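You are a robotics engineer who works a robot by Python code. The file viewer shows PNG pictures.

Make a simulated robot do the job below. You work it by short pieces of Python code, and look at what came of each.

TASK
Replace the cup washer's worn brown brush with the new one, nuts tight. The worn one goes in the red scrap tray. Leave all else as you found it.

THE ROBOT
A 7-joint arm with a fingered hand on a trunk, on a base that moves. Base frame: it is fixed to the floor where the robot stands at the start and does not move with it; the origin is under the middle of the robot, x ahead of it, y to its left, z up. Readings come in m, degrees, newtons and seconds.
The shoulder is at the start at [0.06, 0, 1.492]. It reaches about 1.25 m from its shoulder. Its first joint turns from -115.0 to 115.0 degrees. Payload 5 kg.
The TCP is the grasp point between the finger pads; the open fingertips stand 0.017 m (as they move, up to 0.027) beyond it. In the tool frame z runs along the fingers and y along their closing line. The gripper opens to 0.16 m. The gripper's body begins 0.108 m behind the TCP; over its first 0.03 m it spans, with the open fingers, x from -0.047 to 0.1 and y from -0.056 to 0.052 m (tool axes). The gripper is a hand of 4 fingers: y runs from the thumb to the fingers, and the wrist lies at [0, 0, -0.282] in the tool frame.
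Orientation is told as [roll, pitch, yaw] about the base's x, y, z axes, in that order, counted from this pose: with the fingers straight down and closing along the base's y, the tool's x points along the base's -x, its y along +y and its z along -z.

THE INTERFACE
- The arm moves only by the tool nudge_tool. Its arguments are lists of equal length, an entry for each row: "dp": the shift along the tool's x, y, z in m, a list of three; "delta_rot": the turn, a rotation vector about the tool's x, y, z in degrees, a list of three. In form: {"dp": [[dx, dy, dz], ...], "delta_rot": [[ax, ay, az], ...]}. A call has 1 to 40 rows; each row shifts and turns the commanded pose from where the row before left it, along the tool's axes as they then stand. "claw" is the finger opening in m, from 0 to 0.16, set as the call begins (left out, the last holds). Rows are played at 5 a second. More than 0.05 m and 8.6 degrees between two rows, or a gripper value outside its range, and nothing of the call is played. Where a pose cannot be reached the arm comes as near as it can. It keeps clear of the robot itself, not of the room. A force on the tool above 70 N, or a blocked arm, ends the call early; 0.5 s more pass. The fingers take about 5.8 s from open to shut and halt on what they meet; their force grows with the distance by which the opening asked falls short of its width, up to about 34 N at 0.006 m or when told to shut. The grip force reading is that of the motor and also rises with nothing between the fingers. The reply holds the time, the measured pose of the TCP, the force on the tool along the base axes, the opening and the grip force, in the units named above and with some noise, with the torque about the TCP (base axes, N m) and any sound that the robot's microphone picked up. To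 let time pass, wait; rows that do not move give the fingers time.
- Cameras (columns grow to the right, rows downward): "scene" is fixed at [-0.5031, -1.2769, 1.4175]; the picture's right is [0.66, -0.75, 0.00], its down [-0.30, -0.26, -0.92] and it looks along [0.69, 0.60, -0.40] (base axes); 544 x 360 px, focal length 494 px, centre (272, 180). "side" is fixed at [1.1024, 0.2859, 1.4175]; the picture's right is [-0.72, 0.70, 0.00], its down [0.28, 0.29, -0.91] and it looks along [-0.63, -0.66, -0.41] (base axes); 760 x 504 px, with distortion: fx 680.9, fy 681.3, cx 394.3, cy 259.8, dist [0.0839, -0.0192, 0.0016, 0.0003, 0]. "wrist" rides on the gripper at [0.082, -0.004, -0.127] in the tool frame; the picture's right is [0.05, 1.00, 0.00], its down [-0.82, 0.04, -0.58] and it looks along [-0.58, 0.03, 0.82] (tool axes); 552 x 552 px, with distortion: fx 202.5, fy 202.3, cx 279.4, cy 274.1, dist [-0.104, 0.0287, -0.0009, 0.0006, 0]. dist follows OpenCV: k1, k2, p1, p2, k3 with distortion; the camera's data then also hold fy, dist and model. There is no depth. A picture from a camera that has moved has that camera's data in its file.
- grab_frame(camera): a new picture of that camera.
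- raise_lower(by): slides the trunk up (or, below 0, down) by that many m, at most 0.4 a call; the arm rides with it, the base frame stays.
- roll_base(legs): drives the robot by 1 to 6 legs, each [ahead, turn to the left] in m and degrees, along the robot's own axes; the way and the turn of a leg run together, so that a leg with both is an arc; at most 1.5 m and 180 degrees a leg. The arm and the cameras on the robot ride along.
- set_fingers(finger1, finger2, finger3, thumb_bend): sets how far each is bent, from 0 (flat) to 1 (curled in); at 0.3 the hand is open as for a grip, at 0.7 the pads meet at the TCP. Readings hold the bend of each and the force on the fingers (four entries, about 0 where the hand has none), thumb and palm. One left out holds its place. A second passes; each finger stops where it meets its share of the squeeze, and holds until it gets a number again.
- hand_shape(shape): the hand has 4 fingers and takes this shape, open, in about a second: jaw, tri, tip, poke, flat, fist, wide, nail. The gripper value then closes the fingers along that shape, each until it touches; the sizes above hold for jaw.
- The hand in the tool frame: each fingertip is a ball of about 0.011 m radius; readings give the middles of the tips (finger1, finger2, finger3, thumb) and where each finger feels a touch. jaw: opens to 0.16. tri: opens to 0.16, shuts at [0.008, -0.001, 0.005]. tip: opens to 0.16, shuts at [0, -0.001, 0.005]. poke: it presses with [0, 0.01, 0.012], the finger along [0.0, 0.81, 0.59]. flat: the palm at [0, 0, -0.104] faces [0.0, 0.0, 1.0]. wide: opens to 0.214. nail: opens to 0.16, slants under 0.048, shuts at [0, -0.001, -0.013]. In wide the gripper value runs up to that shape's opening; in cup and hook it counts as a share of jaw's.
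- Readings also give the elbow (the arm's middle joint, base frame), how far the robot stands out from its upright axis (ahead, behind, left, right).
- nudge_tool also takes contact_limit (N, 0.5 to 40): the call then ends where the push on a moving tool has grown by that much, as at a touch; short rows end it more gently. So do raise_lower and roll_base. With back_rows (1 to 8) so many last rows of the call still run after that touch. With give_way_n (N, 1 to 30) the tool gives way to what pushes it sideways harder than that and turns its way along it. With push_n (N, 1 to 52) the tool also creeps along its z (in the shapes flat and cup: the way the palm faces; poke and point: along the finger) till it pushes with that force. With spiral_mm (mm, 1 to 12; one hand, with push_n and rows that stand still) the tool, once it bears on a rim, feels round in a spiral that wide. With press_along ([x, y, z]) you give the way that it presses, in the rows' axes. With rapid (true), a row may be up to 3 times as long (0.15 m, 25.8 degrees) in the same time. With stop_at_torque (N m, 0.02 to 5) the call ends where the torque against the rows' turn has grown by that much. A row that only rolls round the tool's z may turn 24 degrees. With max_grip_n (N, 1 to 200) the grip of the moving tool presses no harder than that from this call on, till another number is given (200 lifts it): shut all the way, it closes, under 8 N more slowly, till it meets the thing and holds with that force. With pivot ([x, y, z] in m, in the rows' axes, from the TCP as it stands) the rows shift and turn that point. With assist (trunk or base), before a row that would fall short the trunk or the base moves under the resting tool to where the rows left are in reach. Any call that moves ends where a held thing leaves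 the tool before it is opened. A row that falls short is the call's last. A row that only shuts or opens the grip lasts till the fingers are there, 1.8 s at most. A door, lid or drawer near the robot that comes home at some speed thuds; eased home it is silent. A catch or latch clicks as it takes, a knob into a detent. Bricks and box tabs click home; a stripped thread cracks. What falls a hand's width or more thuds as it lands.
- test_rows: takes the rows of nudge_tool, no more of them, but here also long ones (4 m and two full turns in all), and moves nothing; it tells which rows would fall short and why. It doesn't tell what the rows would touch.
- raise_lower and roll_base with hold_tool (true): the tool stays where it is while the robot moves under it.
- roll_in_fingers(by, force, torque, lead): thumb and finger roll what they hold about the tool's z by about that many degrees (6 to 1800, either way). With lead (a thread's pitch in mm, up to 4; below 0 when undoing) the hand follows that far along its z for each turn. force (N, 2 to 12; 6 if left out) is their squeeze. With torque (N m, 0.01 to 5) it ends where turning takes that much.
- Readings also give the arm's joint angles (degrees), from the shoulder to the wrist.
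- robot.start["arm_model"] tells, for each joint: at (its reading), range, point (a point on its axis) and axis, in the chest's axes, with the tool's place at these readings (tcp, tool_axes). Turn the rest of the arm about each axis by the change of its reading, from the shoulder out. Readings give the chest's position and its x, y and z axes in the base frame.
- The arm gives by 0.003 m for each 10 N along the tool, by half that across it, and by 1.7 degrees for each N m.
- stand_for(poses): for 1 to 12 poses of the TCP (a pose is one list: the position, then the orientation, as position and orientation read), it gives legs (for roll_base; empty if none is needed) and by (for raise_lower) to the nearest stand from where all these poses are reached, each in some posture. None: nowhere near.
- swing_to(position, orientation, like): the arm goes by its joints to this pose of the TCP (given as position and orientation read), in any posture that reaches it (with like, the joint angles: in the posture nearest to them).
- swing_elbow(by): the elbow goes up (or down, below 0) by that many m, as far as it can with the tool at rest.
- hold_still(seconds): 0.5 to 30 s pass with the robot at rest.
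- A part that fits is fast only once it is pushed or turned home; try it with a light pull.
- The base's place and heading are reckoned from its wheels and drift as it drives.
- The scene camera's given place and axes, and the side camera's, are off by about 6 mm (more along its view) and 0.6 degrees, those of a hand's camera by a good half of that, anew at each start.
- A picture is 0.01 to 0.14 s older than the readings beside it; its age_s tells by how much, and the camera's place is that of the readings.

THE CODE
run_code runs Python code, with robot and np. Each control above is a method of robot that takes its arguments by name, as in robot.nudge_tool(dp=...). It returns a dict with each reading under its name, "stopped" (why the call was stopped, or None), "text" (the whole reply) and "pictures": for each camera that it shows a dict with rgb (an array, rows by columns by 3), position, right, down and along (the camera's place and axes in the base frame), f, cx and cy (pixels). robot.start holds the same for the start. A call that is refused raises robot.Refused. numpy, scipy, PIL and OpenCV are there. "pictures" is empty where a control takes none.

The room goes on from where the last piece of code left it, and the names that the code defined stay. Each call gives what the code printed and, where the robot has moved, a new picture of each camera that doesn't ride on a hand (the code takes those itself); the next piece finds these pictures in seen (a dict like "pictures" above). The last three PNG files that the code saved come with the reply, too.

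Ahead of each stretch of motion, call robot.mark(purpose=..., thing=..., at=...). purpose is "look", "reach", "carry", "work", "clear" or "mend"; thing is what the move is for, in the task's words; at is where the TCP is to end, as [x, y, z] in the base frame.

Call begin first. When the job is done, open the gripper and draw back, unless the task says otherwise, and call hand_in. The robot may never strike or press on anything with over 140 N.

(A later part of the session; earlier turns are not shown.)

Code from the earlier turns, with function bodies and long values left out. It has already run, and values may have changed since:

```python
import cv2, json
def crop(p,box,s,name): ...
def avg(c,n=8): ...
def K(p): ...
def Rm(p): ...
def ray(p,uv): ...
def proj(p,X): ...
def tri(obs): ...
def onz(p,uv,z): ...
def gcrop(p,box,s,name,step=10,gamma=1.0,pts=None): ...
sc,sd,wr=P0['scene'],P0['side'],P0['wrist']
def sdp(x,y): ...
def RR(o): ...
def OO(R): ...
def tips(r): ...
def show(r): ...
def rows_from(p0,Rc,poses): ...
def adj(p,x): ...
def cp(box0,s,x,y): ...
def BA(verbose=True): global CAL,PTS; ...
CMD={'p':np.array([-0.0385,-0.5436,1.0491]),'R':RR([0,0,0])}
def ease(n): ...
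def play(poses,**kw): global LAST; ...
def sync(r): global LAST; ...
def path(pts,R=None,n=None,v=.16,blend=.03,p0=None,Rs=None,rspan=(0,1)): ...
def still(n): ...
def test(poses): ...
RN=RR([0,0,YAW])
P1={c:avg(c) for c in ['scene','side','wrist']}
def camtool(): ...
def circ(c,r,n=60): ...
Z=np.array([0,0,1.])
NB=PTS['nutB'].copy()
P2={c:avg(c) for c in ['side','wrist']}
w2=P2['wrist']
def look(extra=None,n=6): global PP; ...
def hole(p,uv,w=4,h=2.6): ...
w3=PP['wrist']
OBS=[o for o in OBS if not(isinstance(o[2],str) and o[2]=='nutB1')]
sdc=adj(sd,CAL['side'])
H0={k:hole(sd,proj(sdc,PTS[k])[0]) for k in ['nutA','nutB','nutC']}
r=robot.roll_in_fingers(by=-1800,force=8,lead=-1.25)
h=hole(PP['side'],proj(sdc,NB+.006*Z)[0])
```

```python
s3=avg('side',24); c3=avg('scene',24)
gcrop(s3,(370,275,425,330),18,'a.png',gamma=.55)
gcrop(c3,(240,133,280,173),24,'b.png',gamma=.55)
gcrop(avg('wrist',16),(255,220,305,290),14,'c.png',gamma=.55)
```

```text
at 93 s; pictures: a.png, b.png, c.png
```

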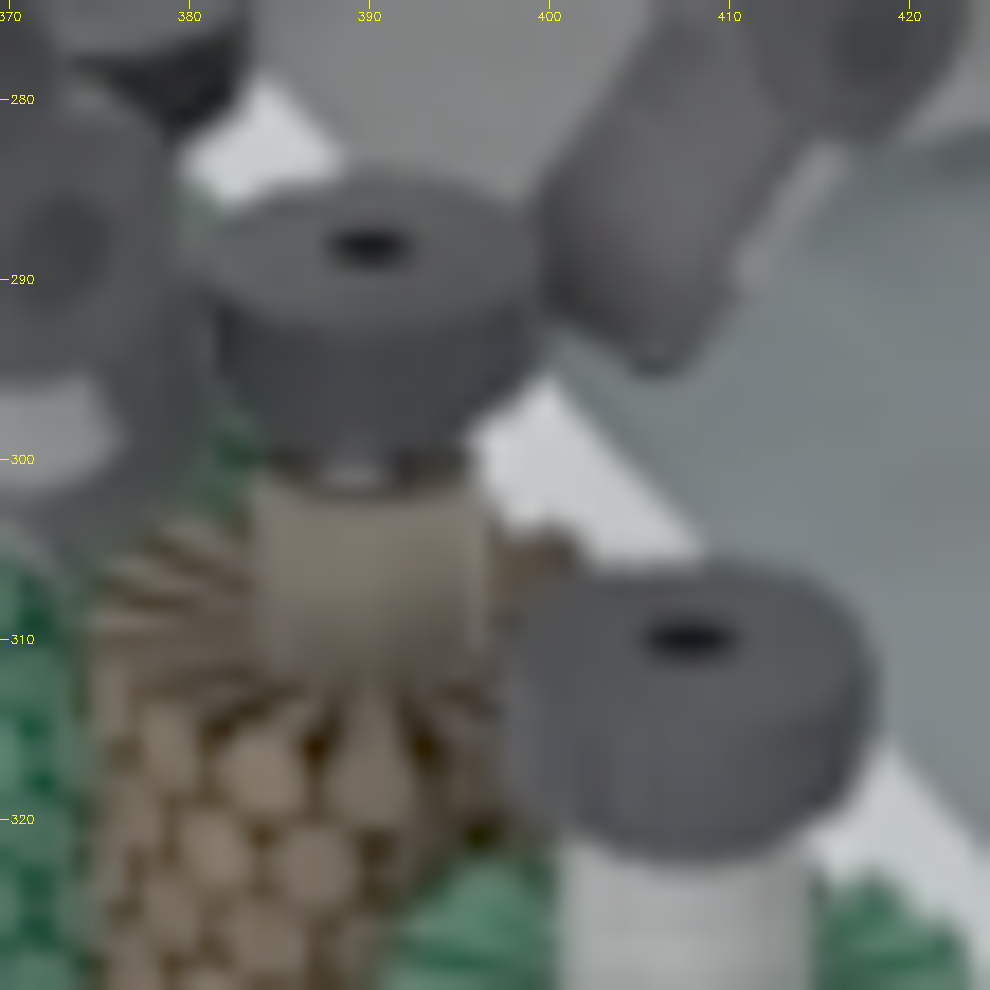

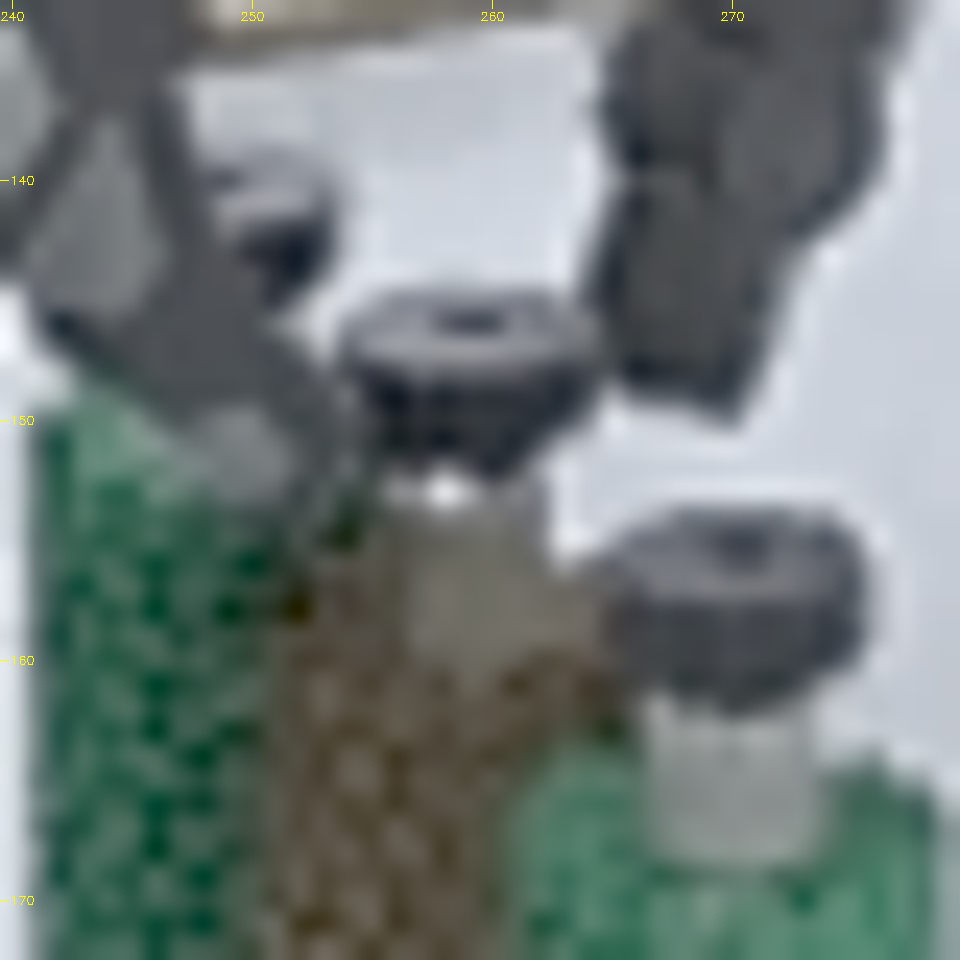

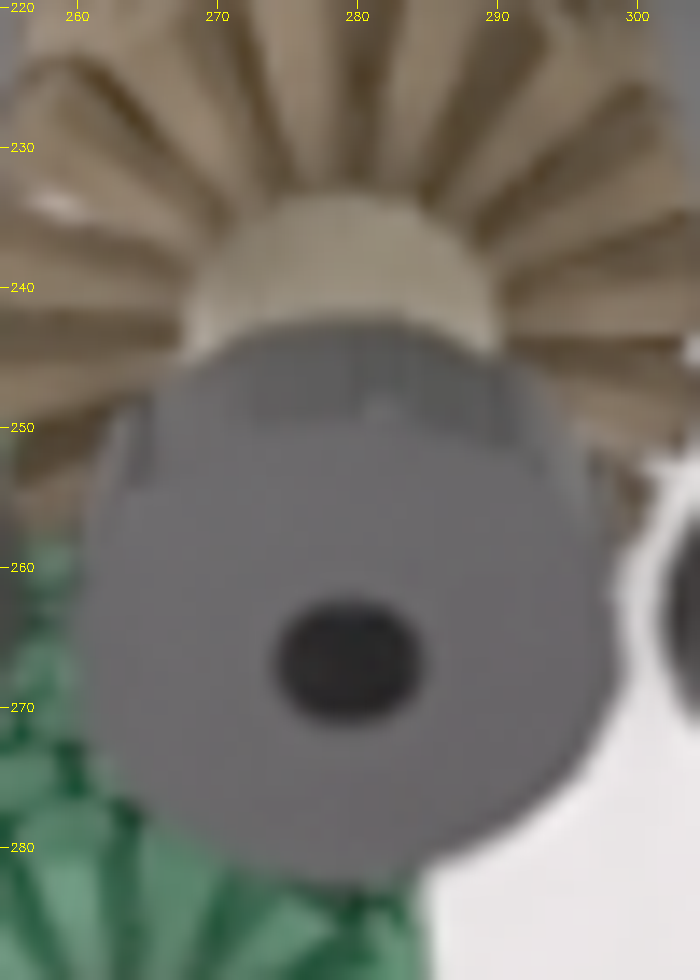

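```python
r=robot.roll_in_fingers(by=-1800,force=8,lead=-1.25); print(r['text']); sync(r)
look(circ(NB,.015))
h=hole(PP['side'],proj(sdc,np.r_[NB[:2],r['position'][2]])[0]); print(h,(H0['nutB'][1]-h[1])/.57)
```

```text
time: 108.8
position: [0.4468, -0.3976, 0.9389]
orientation: [0.6, 0.0, 80.0]
force: [0.4, 0.5, -0.4]
torque: [0.0, -0.02, 0.01]
width: 0.024
gripper_force: 8.2
shape: tip
bend: [0.23, 0.64, 0.28, 0.64]
finger forces: [0.0, 7.7, 0.0, 0.1, 7.6, 0.1]
fingertips: [[0.0301, 0.0991, 0.0037], [-0.0006, 0.0228, 0.0053], [-0.0293, 0.094, 0.0043], [-0.0006, -0.0237, 0.0033]]
touch: [-, [0.0012, 0.0146, 0.0057], -, [-0.0015, -0.0137, 0.0036]]
joint angles: [64.8, 67.0, 21.9, 110.5, -77.9, 21.0, -148.7]
elbow: [0.2796, -0.4221, 1.6463]
trunk travel left (down, up): [-0.846, 0.144]
robot x, y, heading: [0.0015, 0.0008, 0.1]
stands out: [0.527, 0.31, 0.35, 0.511]
chest position: [-0.0005, -0.0, 1.4908]
chest axes: [[1.0, 0.0, -0.0001], [0.0, 1.0, 0.0002], [0.0001, -0.0002, 1.0]]
fingers rolled: -180.0
strokes: 2
stopped: it has come off its thread and is still held
[389.88813658 284.68151192] 10.72960631490049
at 109 s; pictures: scene, side, a.png, b.png
```

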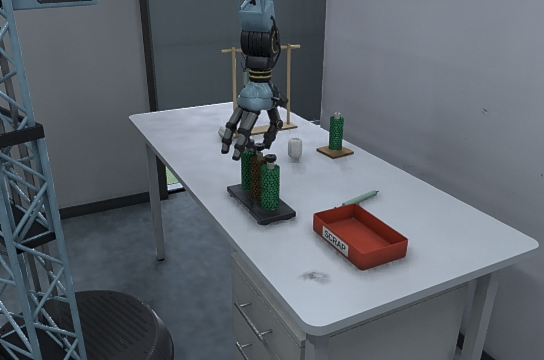

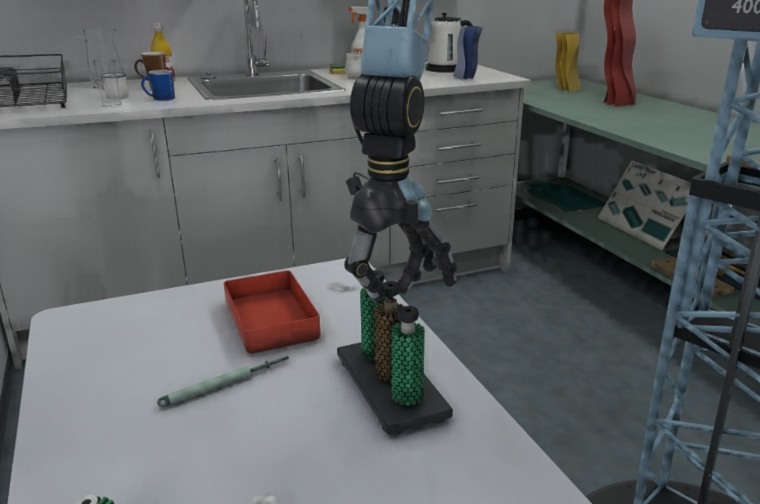

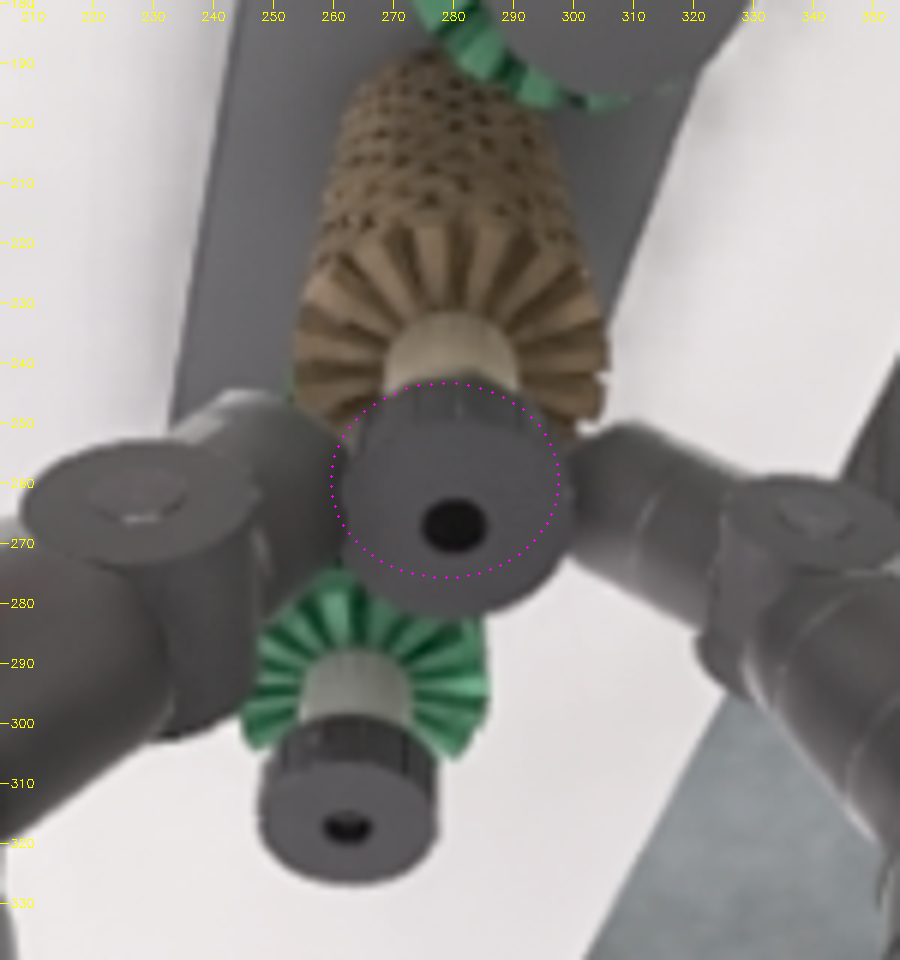

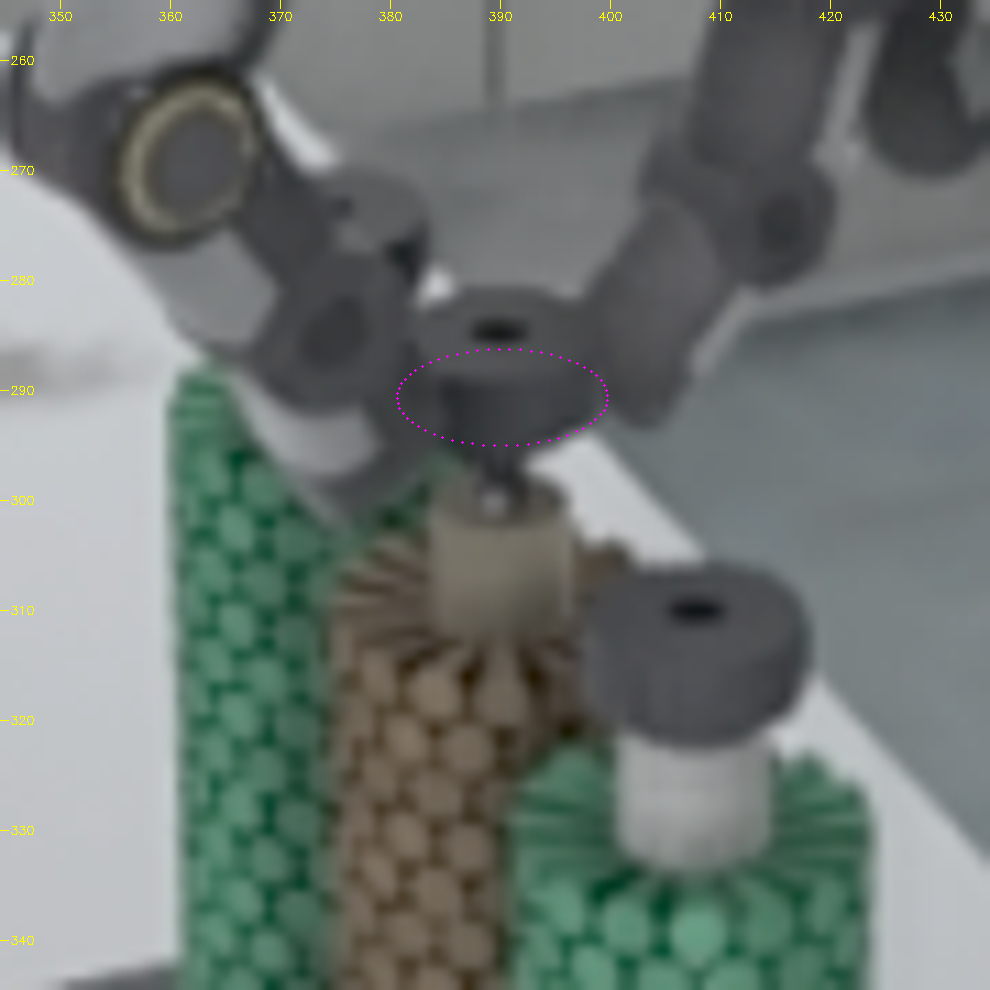

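```python
NB=PTS['nutB'].copy(); NC=PTS['nutC'].copy(); NA=PTS['nutA'].copy(); print(NA,NB,NC)
CMD['p']=np.array([NB[0]+.0003,NB[1],0.9398])
robot.mark(purpose='carry',thing='nut of the worn brown brush',at=[round(NC[0],4),round(NC[1],4),0.944])
r=play(path([[NB[0],NB[1],.966],[NC[0],NC[1],.966],[NC[0],NC[1],.950]],RN,n=11,blend=.014,rspan=(.15,.9)))
look(circ(NC,.015))
gcrop(avg('side',16),(370,275,435,335),16,'b.png',gamma=.55,pts=proj(sdc,[NC+Z*z for z in np.arange(0,.03,.005)]))
gcrop(avg('scene',16),(232,123,280,168),20,'c.png',gamma=.55,pts=proj(adj(sc,CAL['scene']),[NC+Z*z for z in np.arange(0,.03,.005)]))
```

```text
[ 0.4212781  -0.46092312  0.93064867] [ 0.44548684 -0.39826446  0.93054834] [ 0.46980845 -0.33539939  0.93048005]
{'stopped': None, 'time': 111.5, 'position': [0.471, -0.3342, 0.9489], 'orientation': [0.3, 0.0, 68.9], 'force': [-0.4, 0.1, -1.0], 'torque': [0.02, 0.02, 0.02], 'width': 0.0231, 'gripper_force': 33.6, 'finger forces': [0.0, 31.9, 0.1, 0.1, 31.9, 0.0], 'joint angles': [55.1, 64.0, 17.7, 114.9, -81.7, 16.2, -124.6]}
at 112 s; pictures: scene, side, a.png, b.png, c.png
```

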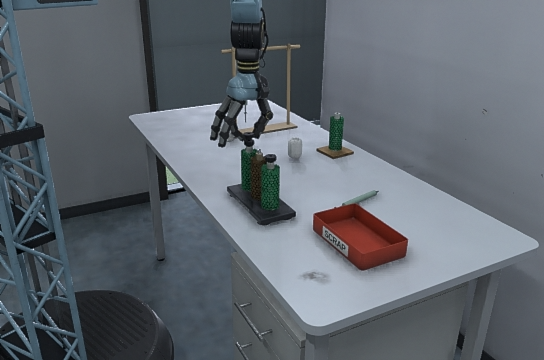

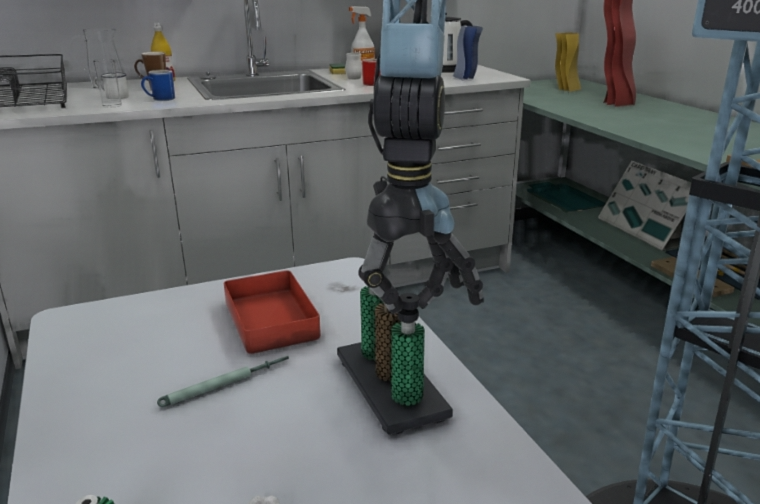

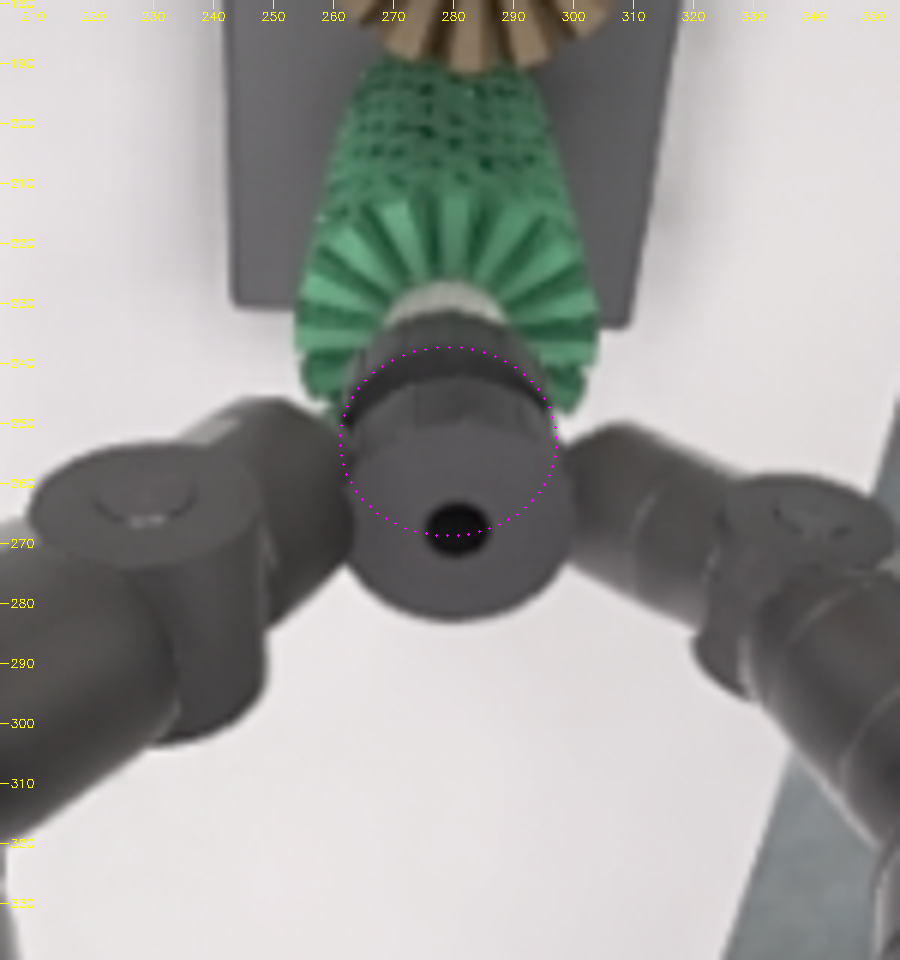

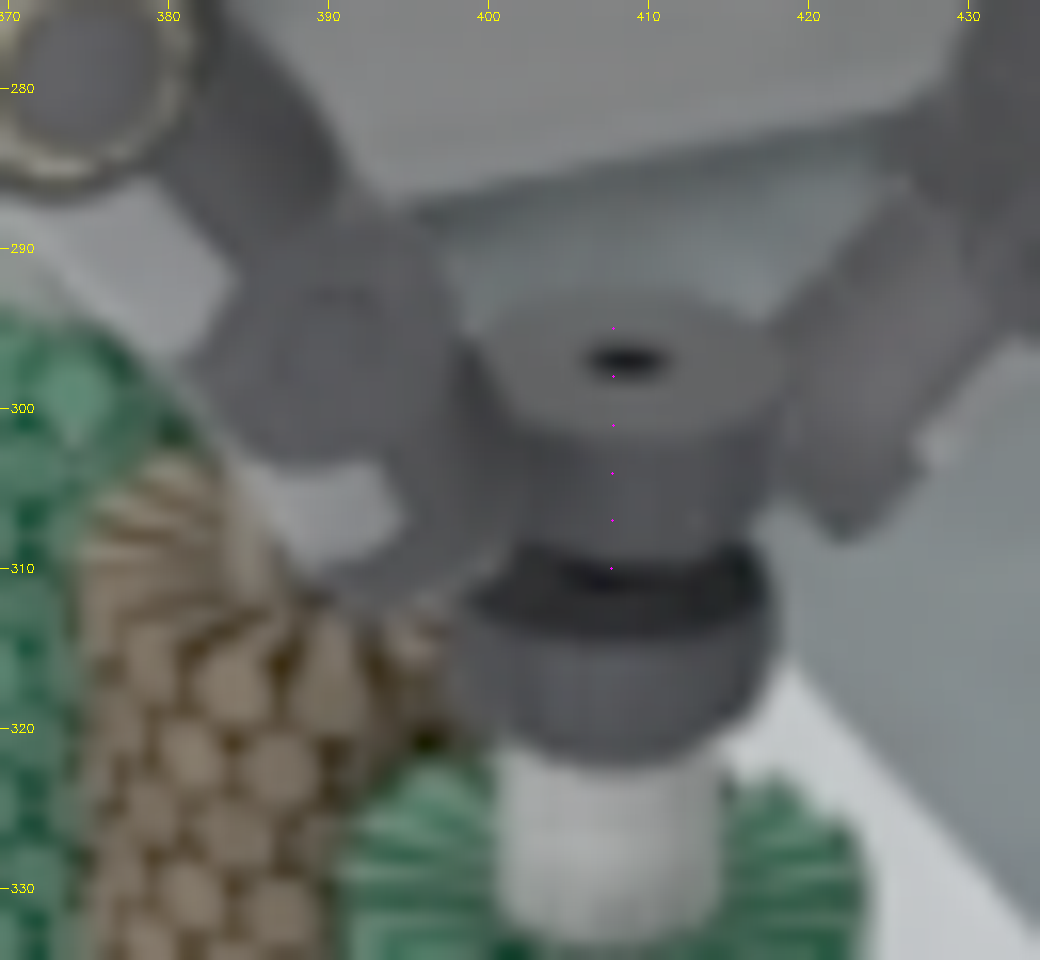

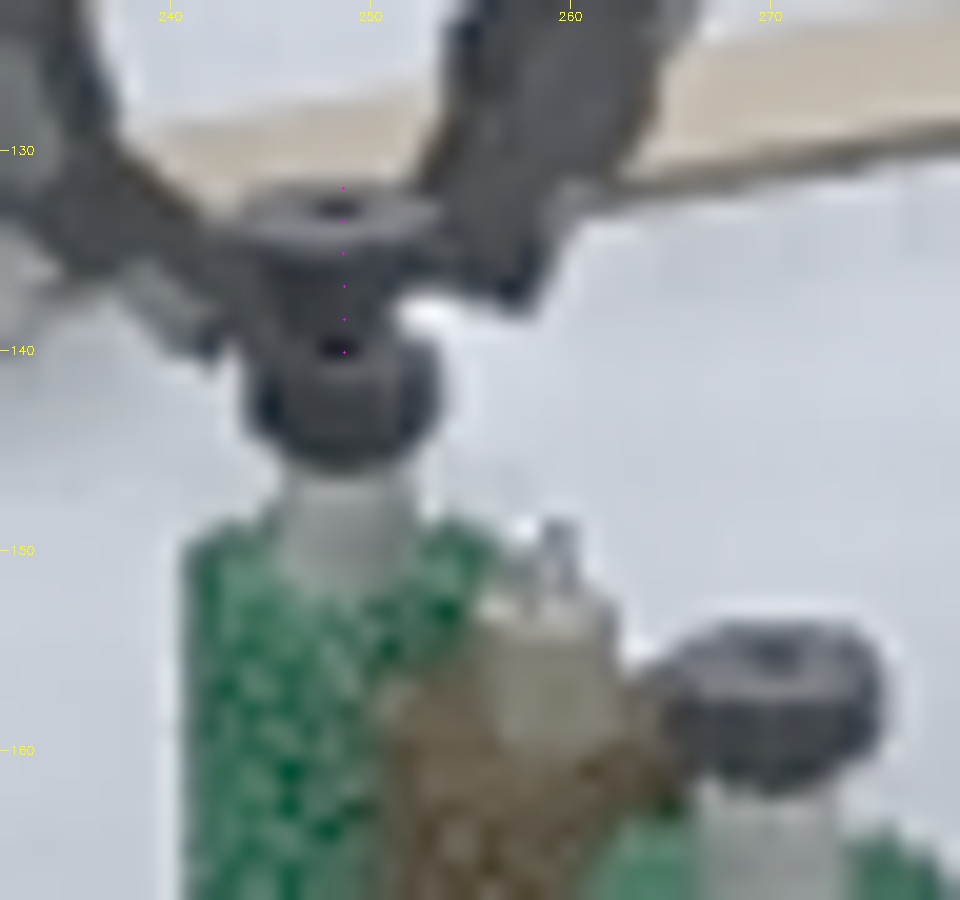

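```python
w4=PP['wrist']
gcrop(w4,(235,110,335,210),10,'c.png',gamma=.8,pts=proj(adj(w4,CAL['wrist']),circ(NB-.015*Z,.01)))
p0=CMD['p'].copy(); ty=RN[:,1]; tx=RN[:,0]
poses=[(p0-ty*.001*min(1,(i+1)/2)-Z*d,RN) for i,d in enumerate([.002,.004,.005,.0058,.0066,.0074,.0082,.009,.0098])]
r=play(poses,contact_limit=2.0)
look(circ(NC,.015))
gcrop(avg('side',16),(370,275,435,335),16,'b.png',gamma=.55,pts=proj(sdc,[NC+Z*z for z in np.arange(0,.03,.005)]))
```

```text
{'stopped': "stopped in row 5: the force on the tool changed by as much as was asked; the commanded pose now lies on the row's line, as far along as the tool got", 'time': 113.0, 'position': [0.4694, -0.3344, 0.9434], 'orientation': [0.3, 0.0, 68.8], 'force': [0.9, -0.2, 1.3], 'torque': [0.0, 0.0, -0.01], 'width': 0.0233, 'gripper_force': 34.1, 'finger forces': [0.0, 32.3, 0.1, 0.0, 32.4, 0.0], 'joint angles': [54.9, 64.6, 17.4, 114.4, -81.9, 16.1, -124.5]}
at 113 s; pictures: scene, side, c.png, a.png, b.png
```

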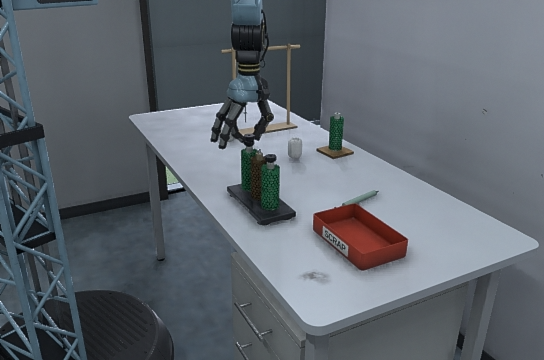

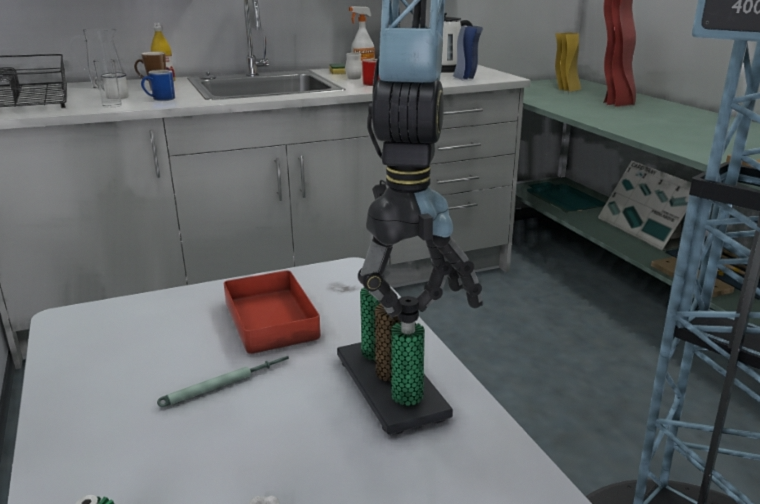

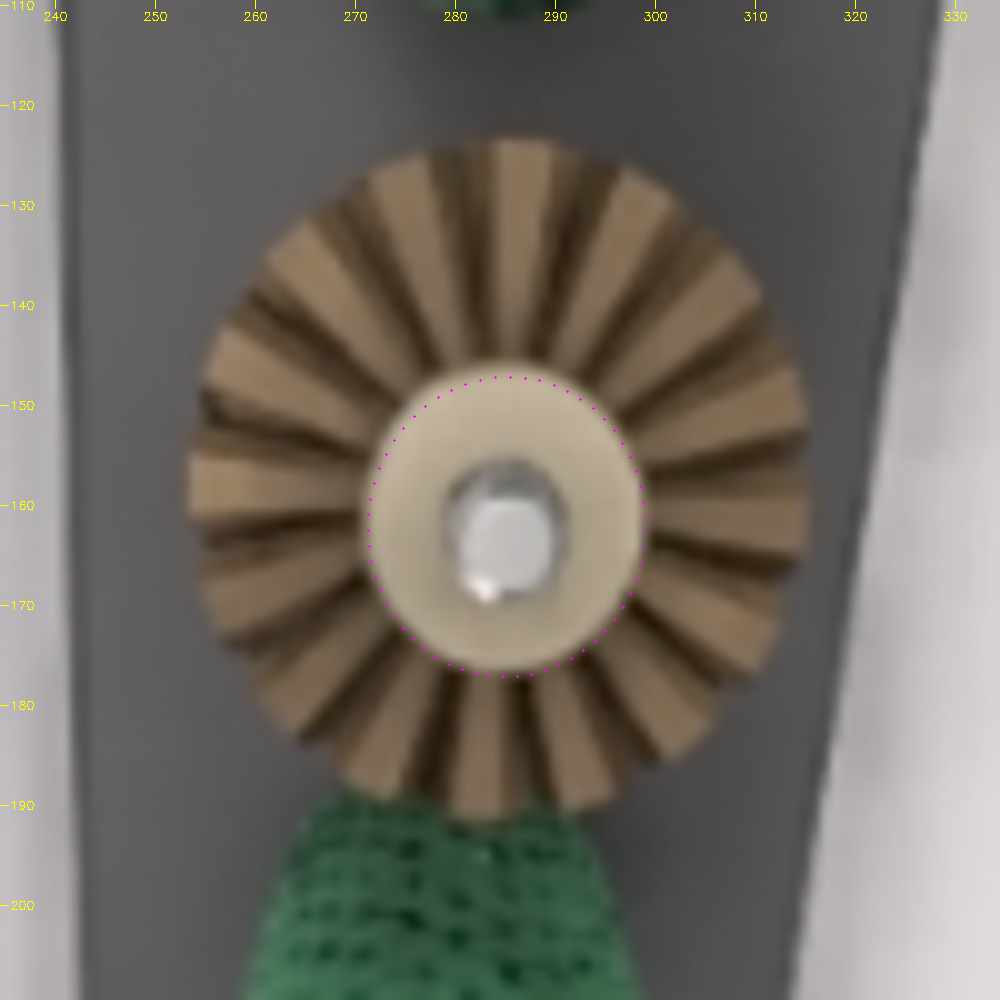

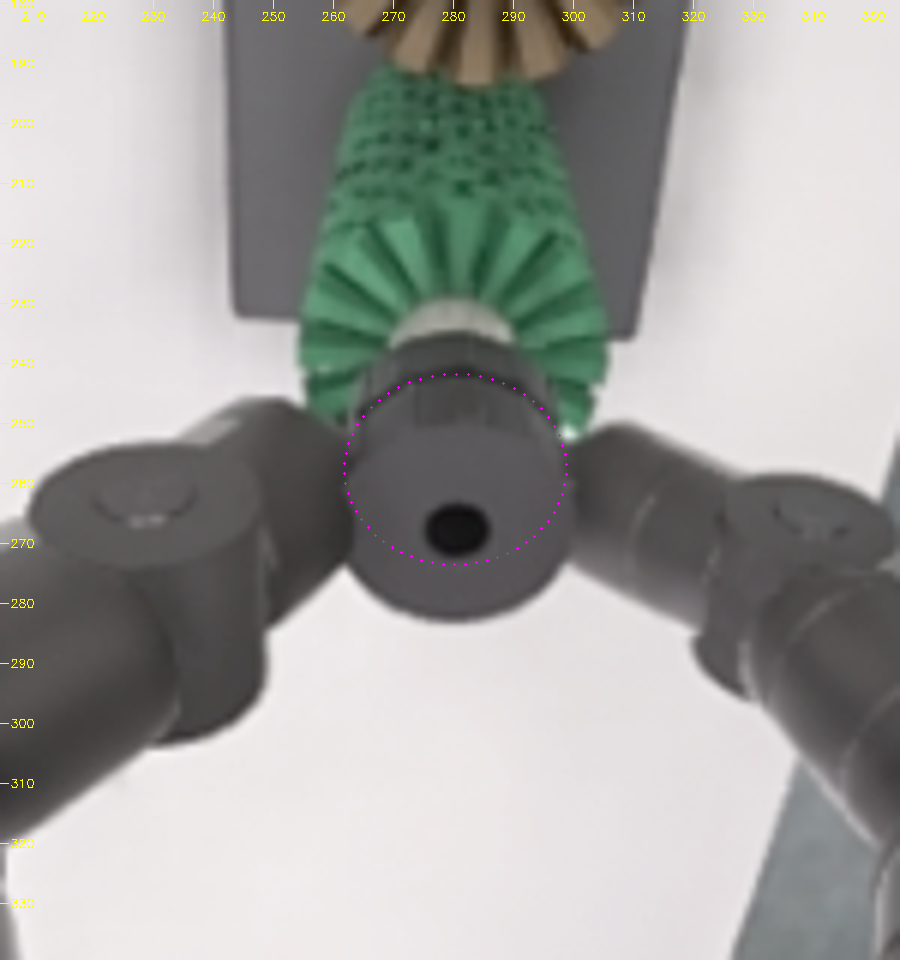

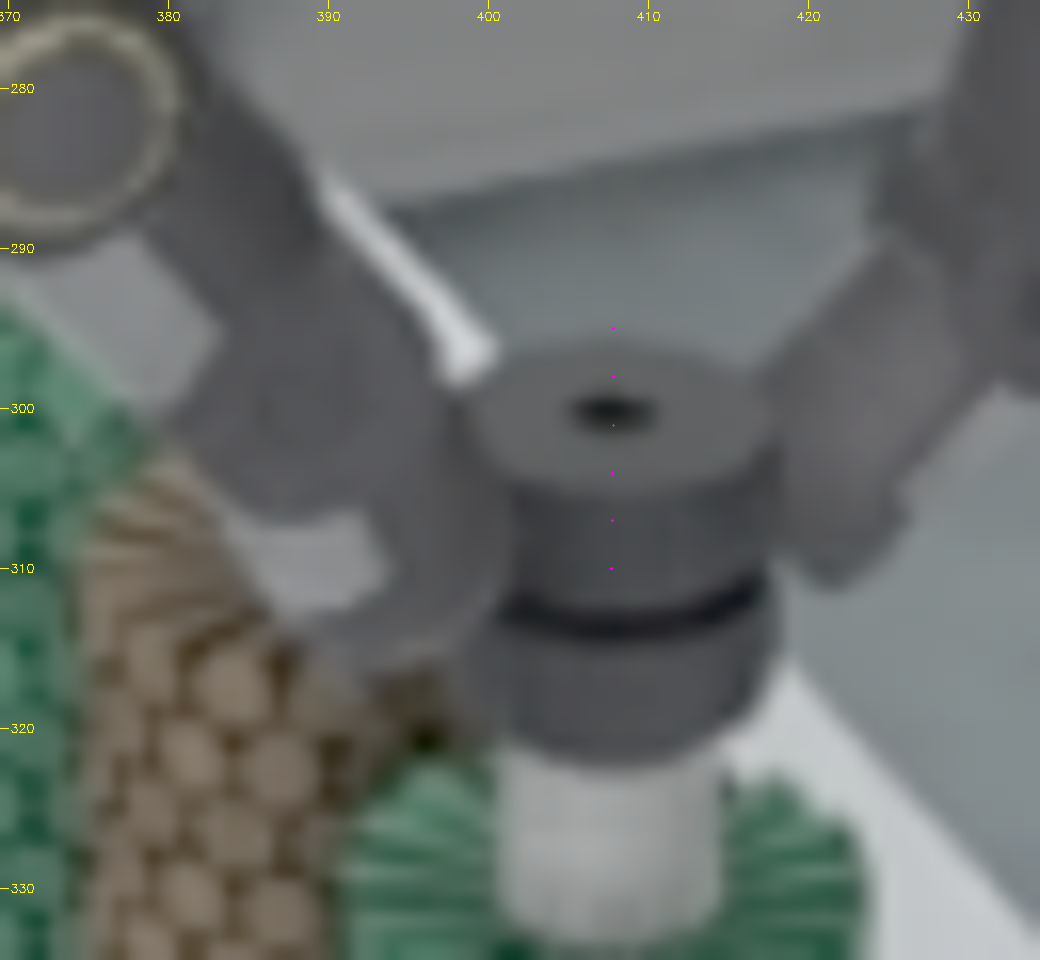

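```python
WNUT=PP['wrist']
CMD['p']=p0-ty*.001-Z*.006; CMD['R']=RN; PARK=CMD['p'].copy(); print(PARK)
robot.mark(purpose='clear',thing='nut of the worn brown brush',at=PARK.round(4).tolist())
r=play(still(1),claw=0.038)
GB=np.array([NB[0],NB[1],0.870])
robot.mark(purpose='reach',thing='worn brown brush',at=GB.round(4).tolist())
r=play(path([[NB[0],NB[1],.944],GB],RN,n=12,blend=.025),claw=0.064)
PP={c:avg(c) for c in ['side','wrist']}
gcrop(PP['wrist'],(180,180,380,400),5,'a.png',gamma=.7)
gcrop(PP['side'],(335,260,455,380),8,'b.png',gamma=.6)
```

```text
[ 0.47074203 -0.33575775  0.944     ]
{'stopped': None, 'time': 114.6, 'position': [0.4695, -0.3344, 0.9431], 'orientation': [0.3, 0.0, 68.9], 'force': [0.8, 0.9, -0.8], 'torque': [0.0, -0.03, -0.01], 'width': 0.0383, 'gripper_force': 0.1, 'finger forces': [0.1, 0.0, 0.0, 0.1, 0.1, 0.0], 'joint angles': [54.8, 64.6, 17.4, 114.3, -82.0, 16.0, -124.4]}
{'stopped': None, 'time': 117.4, 'position': [0.4458, -0.3977, 0.8698], 'orientation': [-0.1, 0.0, 68.9], 'force': [-0.8, 0.1, -0.2], 'torque': [0.02, -0.03, 0.0], 'width': 0.063, 'gripper_force': 0.0, 'finger forces': [0.0, 0.0, 0.1, 0.0, 0.0, 0.0], 'joint angles': [59.2, 73.0, 14.9, 105.6, -82.9, 14.5, -131.1]}
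at 117 s; pictures: scene, side, a.png, b.png
```

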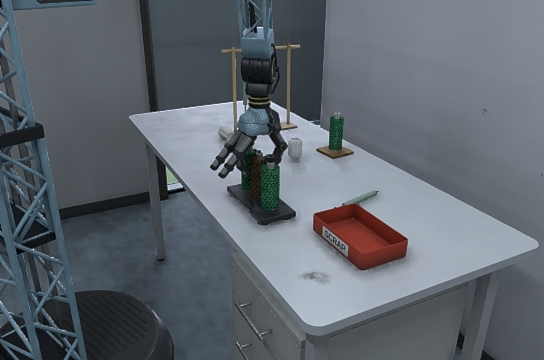

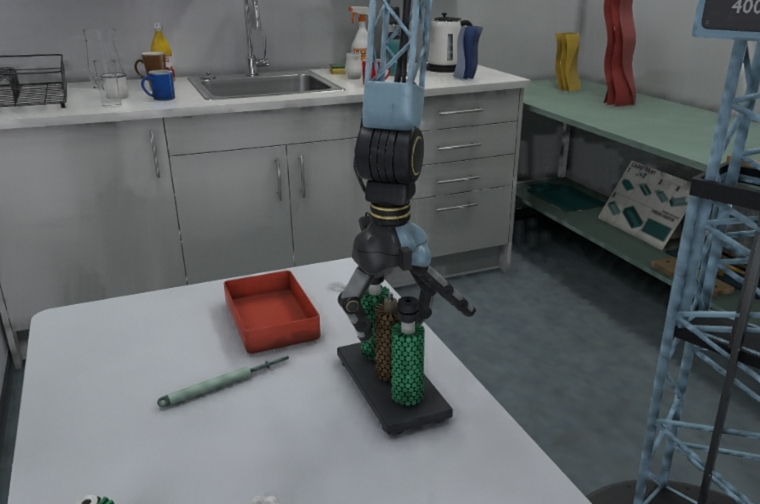

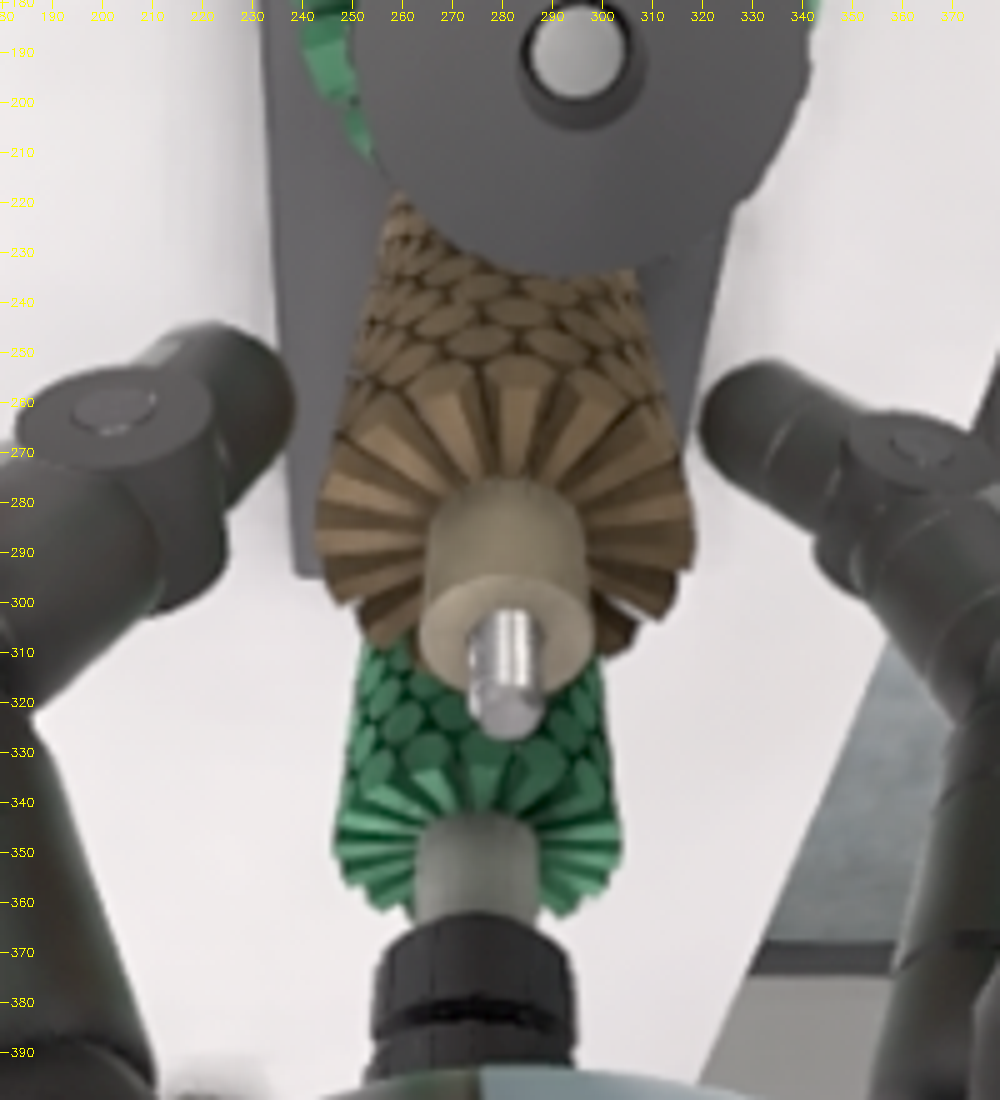

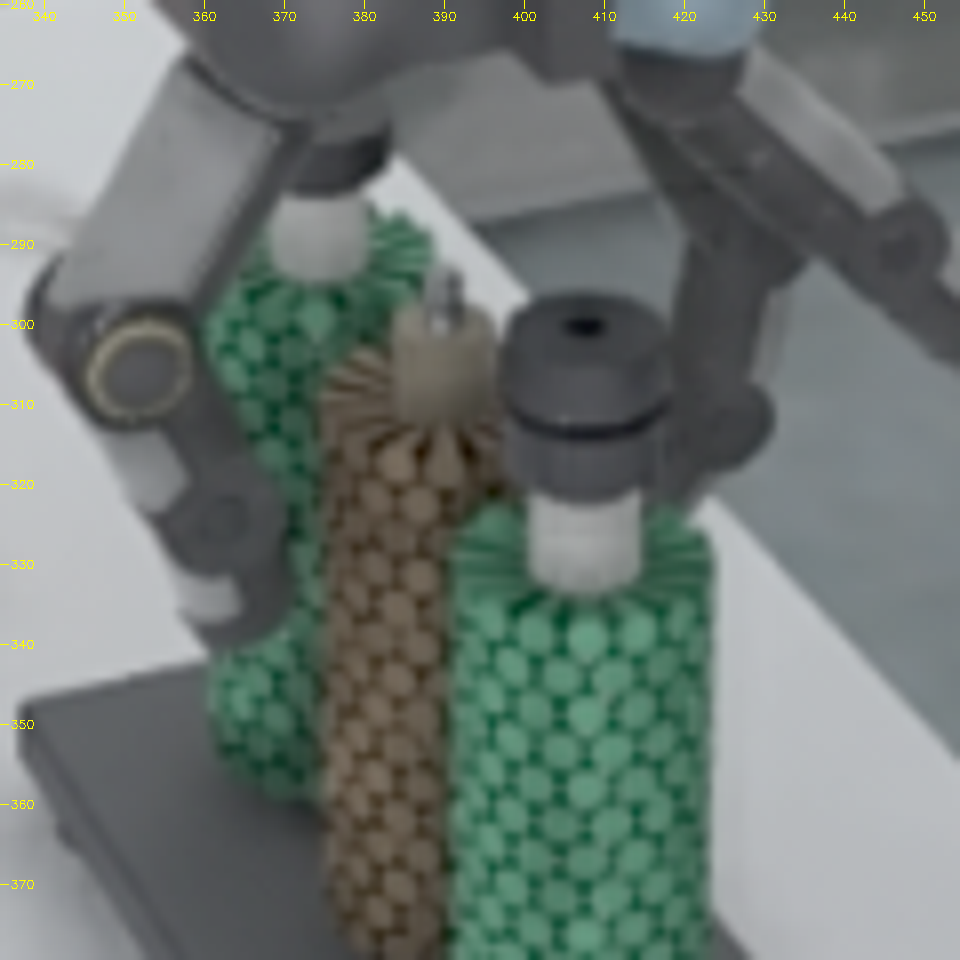

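```python
WB_open=PP['wrist']
r=play(still(1),claw=0.0,max_grip_n=18); print(r['fingertips'],r.get('touch'))
WB_grip=avg('wrist')
robot.mark(purpose='carry',thing='worn brown brush',at=[0.464,-0.708,0.79])
if 0.03<r['width']<0.052:
    r=play([(GB+Z*d,RN) for d in [.003,.008,.013,.018]],contact_limit=8)
    if not r['stopped']:
        r=play(path([GB+Z*.185],n=10))
PP={c:avg(c) for c in ['side','wrist']}; WB_up=PP['wrist']; SB_up=PP['side']; CB_up=avg('scene')
gcrop(PP['wrist'],(180,130,380,350),5,'a.png',gamma=.7)
gcrop(PP['side'],(335,170,455,400),5,'b.png',gamma=.6)
```

```text
{'stopped': None, 'time': 118.9, 'position': [0.446, -0.3978, 0.8697], 'orientation': [-0.1, 0.0, 68.9], 'force': [0.5, 0.1, 0.2], 'torque': [0.02, 0.01, 0.03], 'width': 0.0444, 'gripper_force': 18.1, 'finger forces': [0.0, 16.4, 0.0, 0.0, 16.4, 0.0], 'joint angles': [59.1, 73.0, 14.9, 105.6, -83.0, 14.4, -131.0]}
[[0.0294, 0.1132, -0.0046], [-0.0001, 0.0332, 0.0062], [-0.0303, 0.1121, -0.0046], [0.0002, -0.034, 0.0046]] [None, [0.0006, 0.0258, 0.0057], None, [0.0009, -0.0236, 0.004]]
{'stopped': None, 'time': 120.3, 'position': [0.4461, -0.3979, 0.888], 'orientation': [-0.1, 0.0, 68.9], 'force': [-0.1, 0.2, -0.6], 'torque': [0.03, 0.03, 0.0], 'width': 0.0444, 'gripper_force': 17.6, 'finger forces': [0.0, 16.7, 0.0, 0.0, 16.6, 0.0], 'joint angles': [59.9, 71.1, 15.8, 107.2, -81.5, 15.2, -132.5]}
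{'stopped': None, 'time': 122.7, 'position': [0.4464, -0.3979, 1.055], 'orientation': [-0.1, 0.1, 68.9], 'force': [0.2, 0.3, -0.6], 'torque': [0.0, 0.0, 0.0], 'width': 0.0444, 'gripper_force': 17.9, 'finger forces': [0.1, 16.6, 0.0, 0.1, 16.6, 0.0], 'joint angles': [70.3, 55.3, 29.2, 117.2, -66.4, 26.1, -147.7]}
at 123 s; pictures: scene, side, a.png, b.png
```

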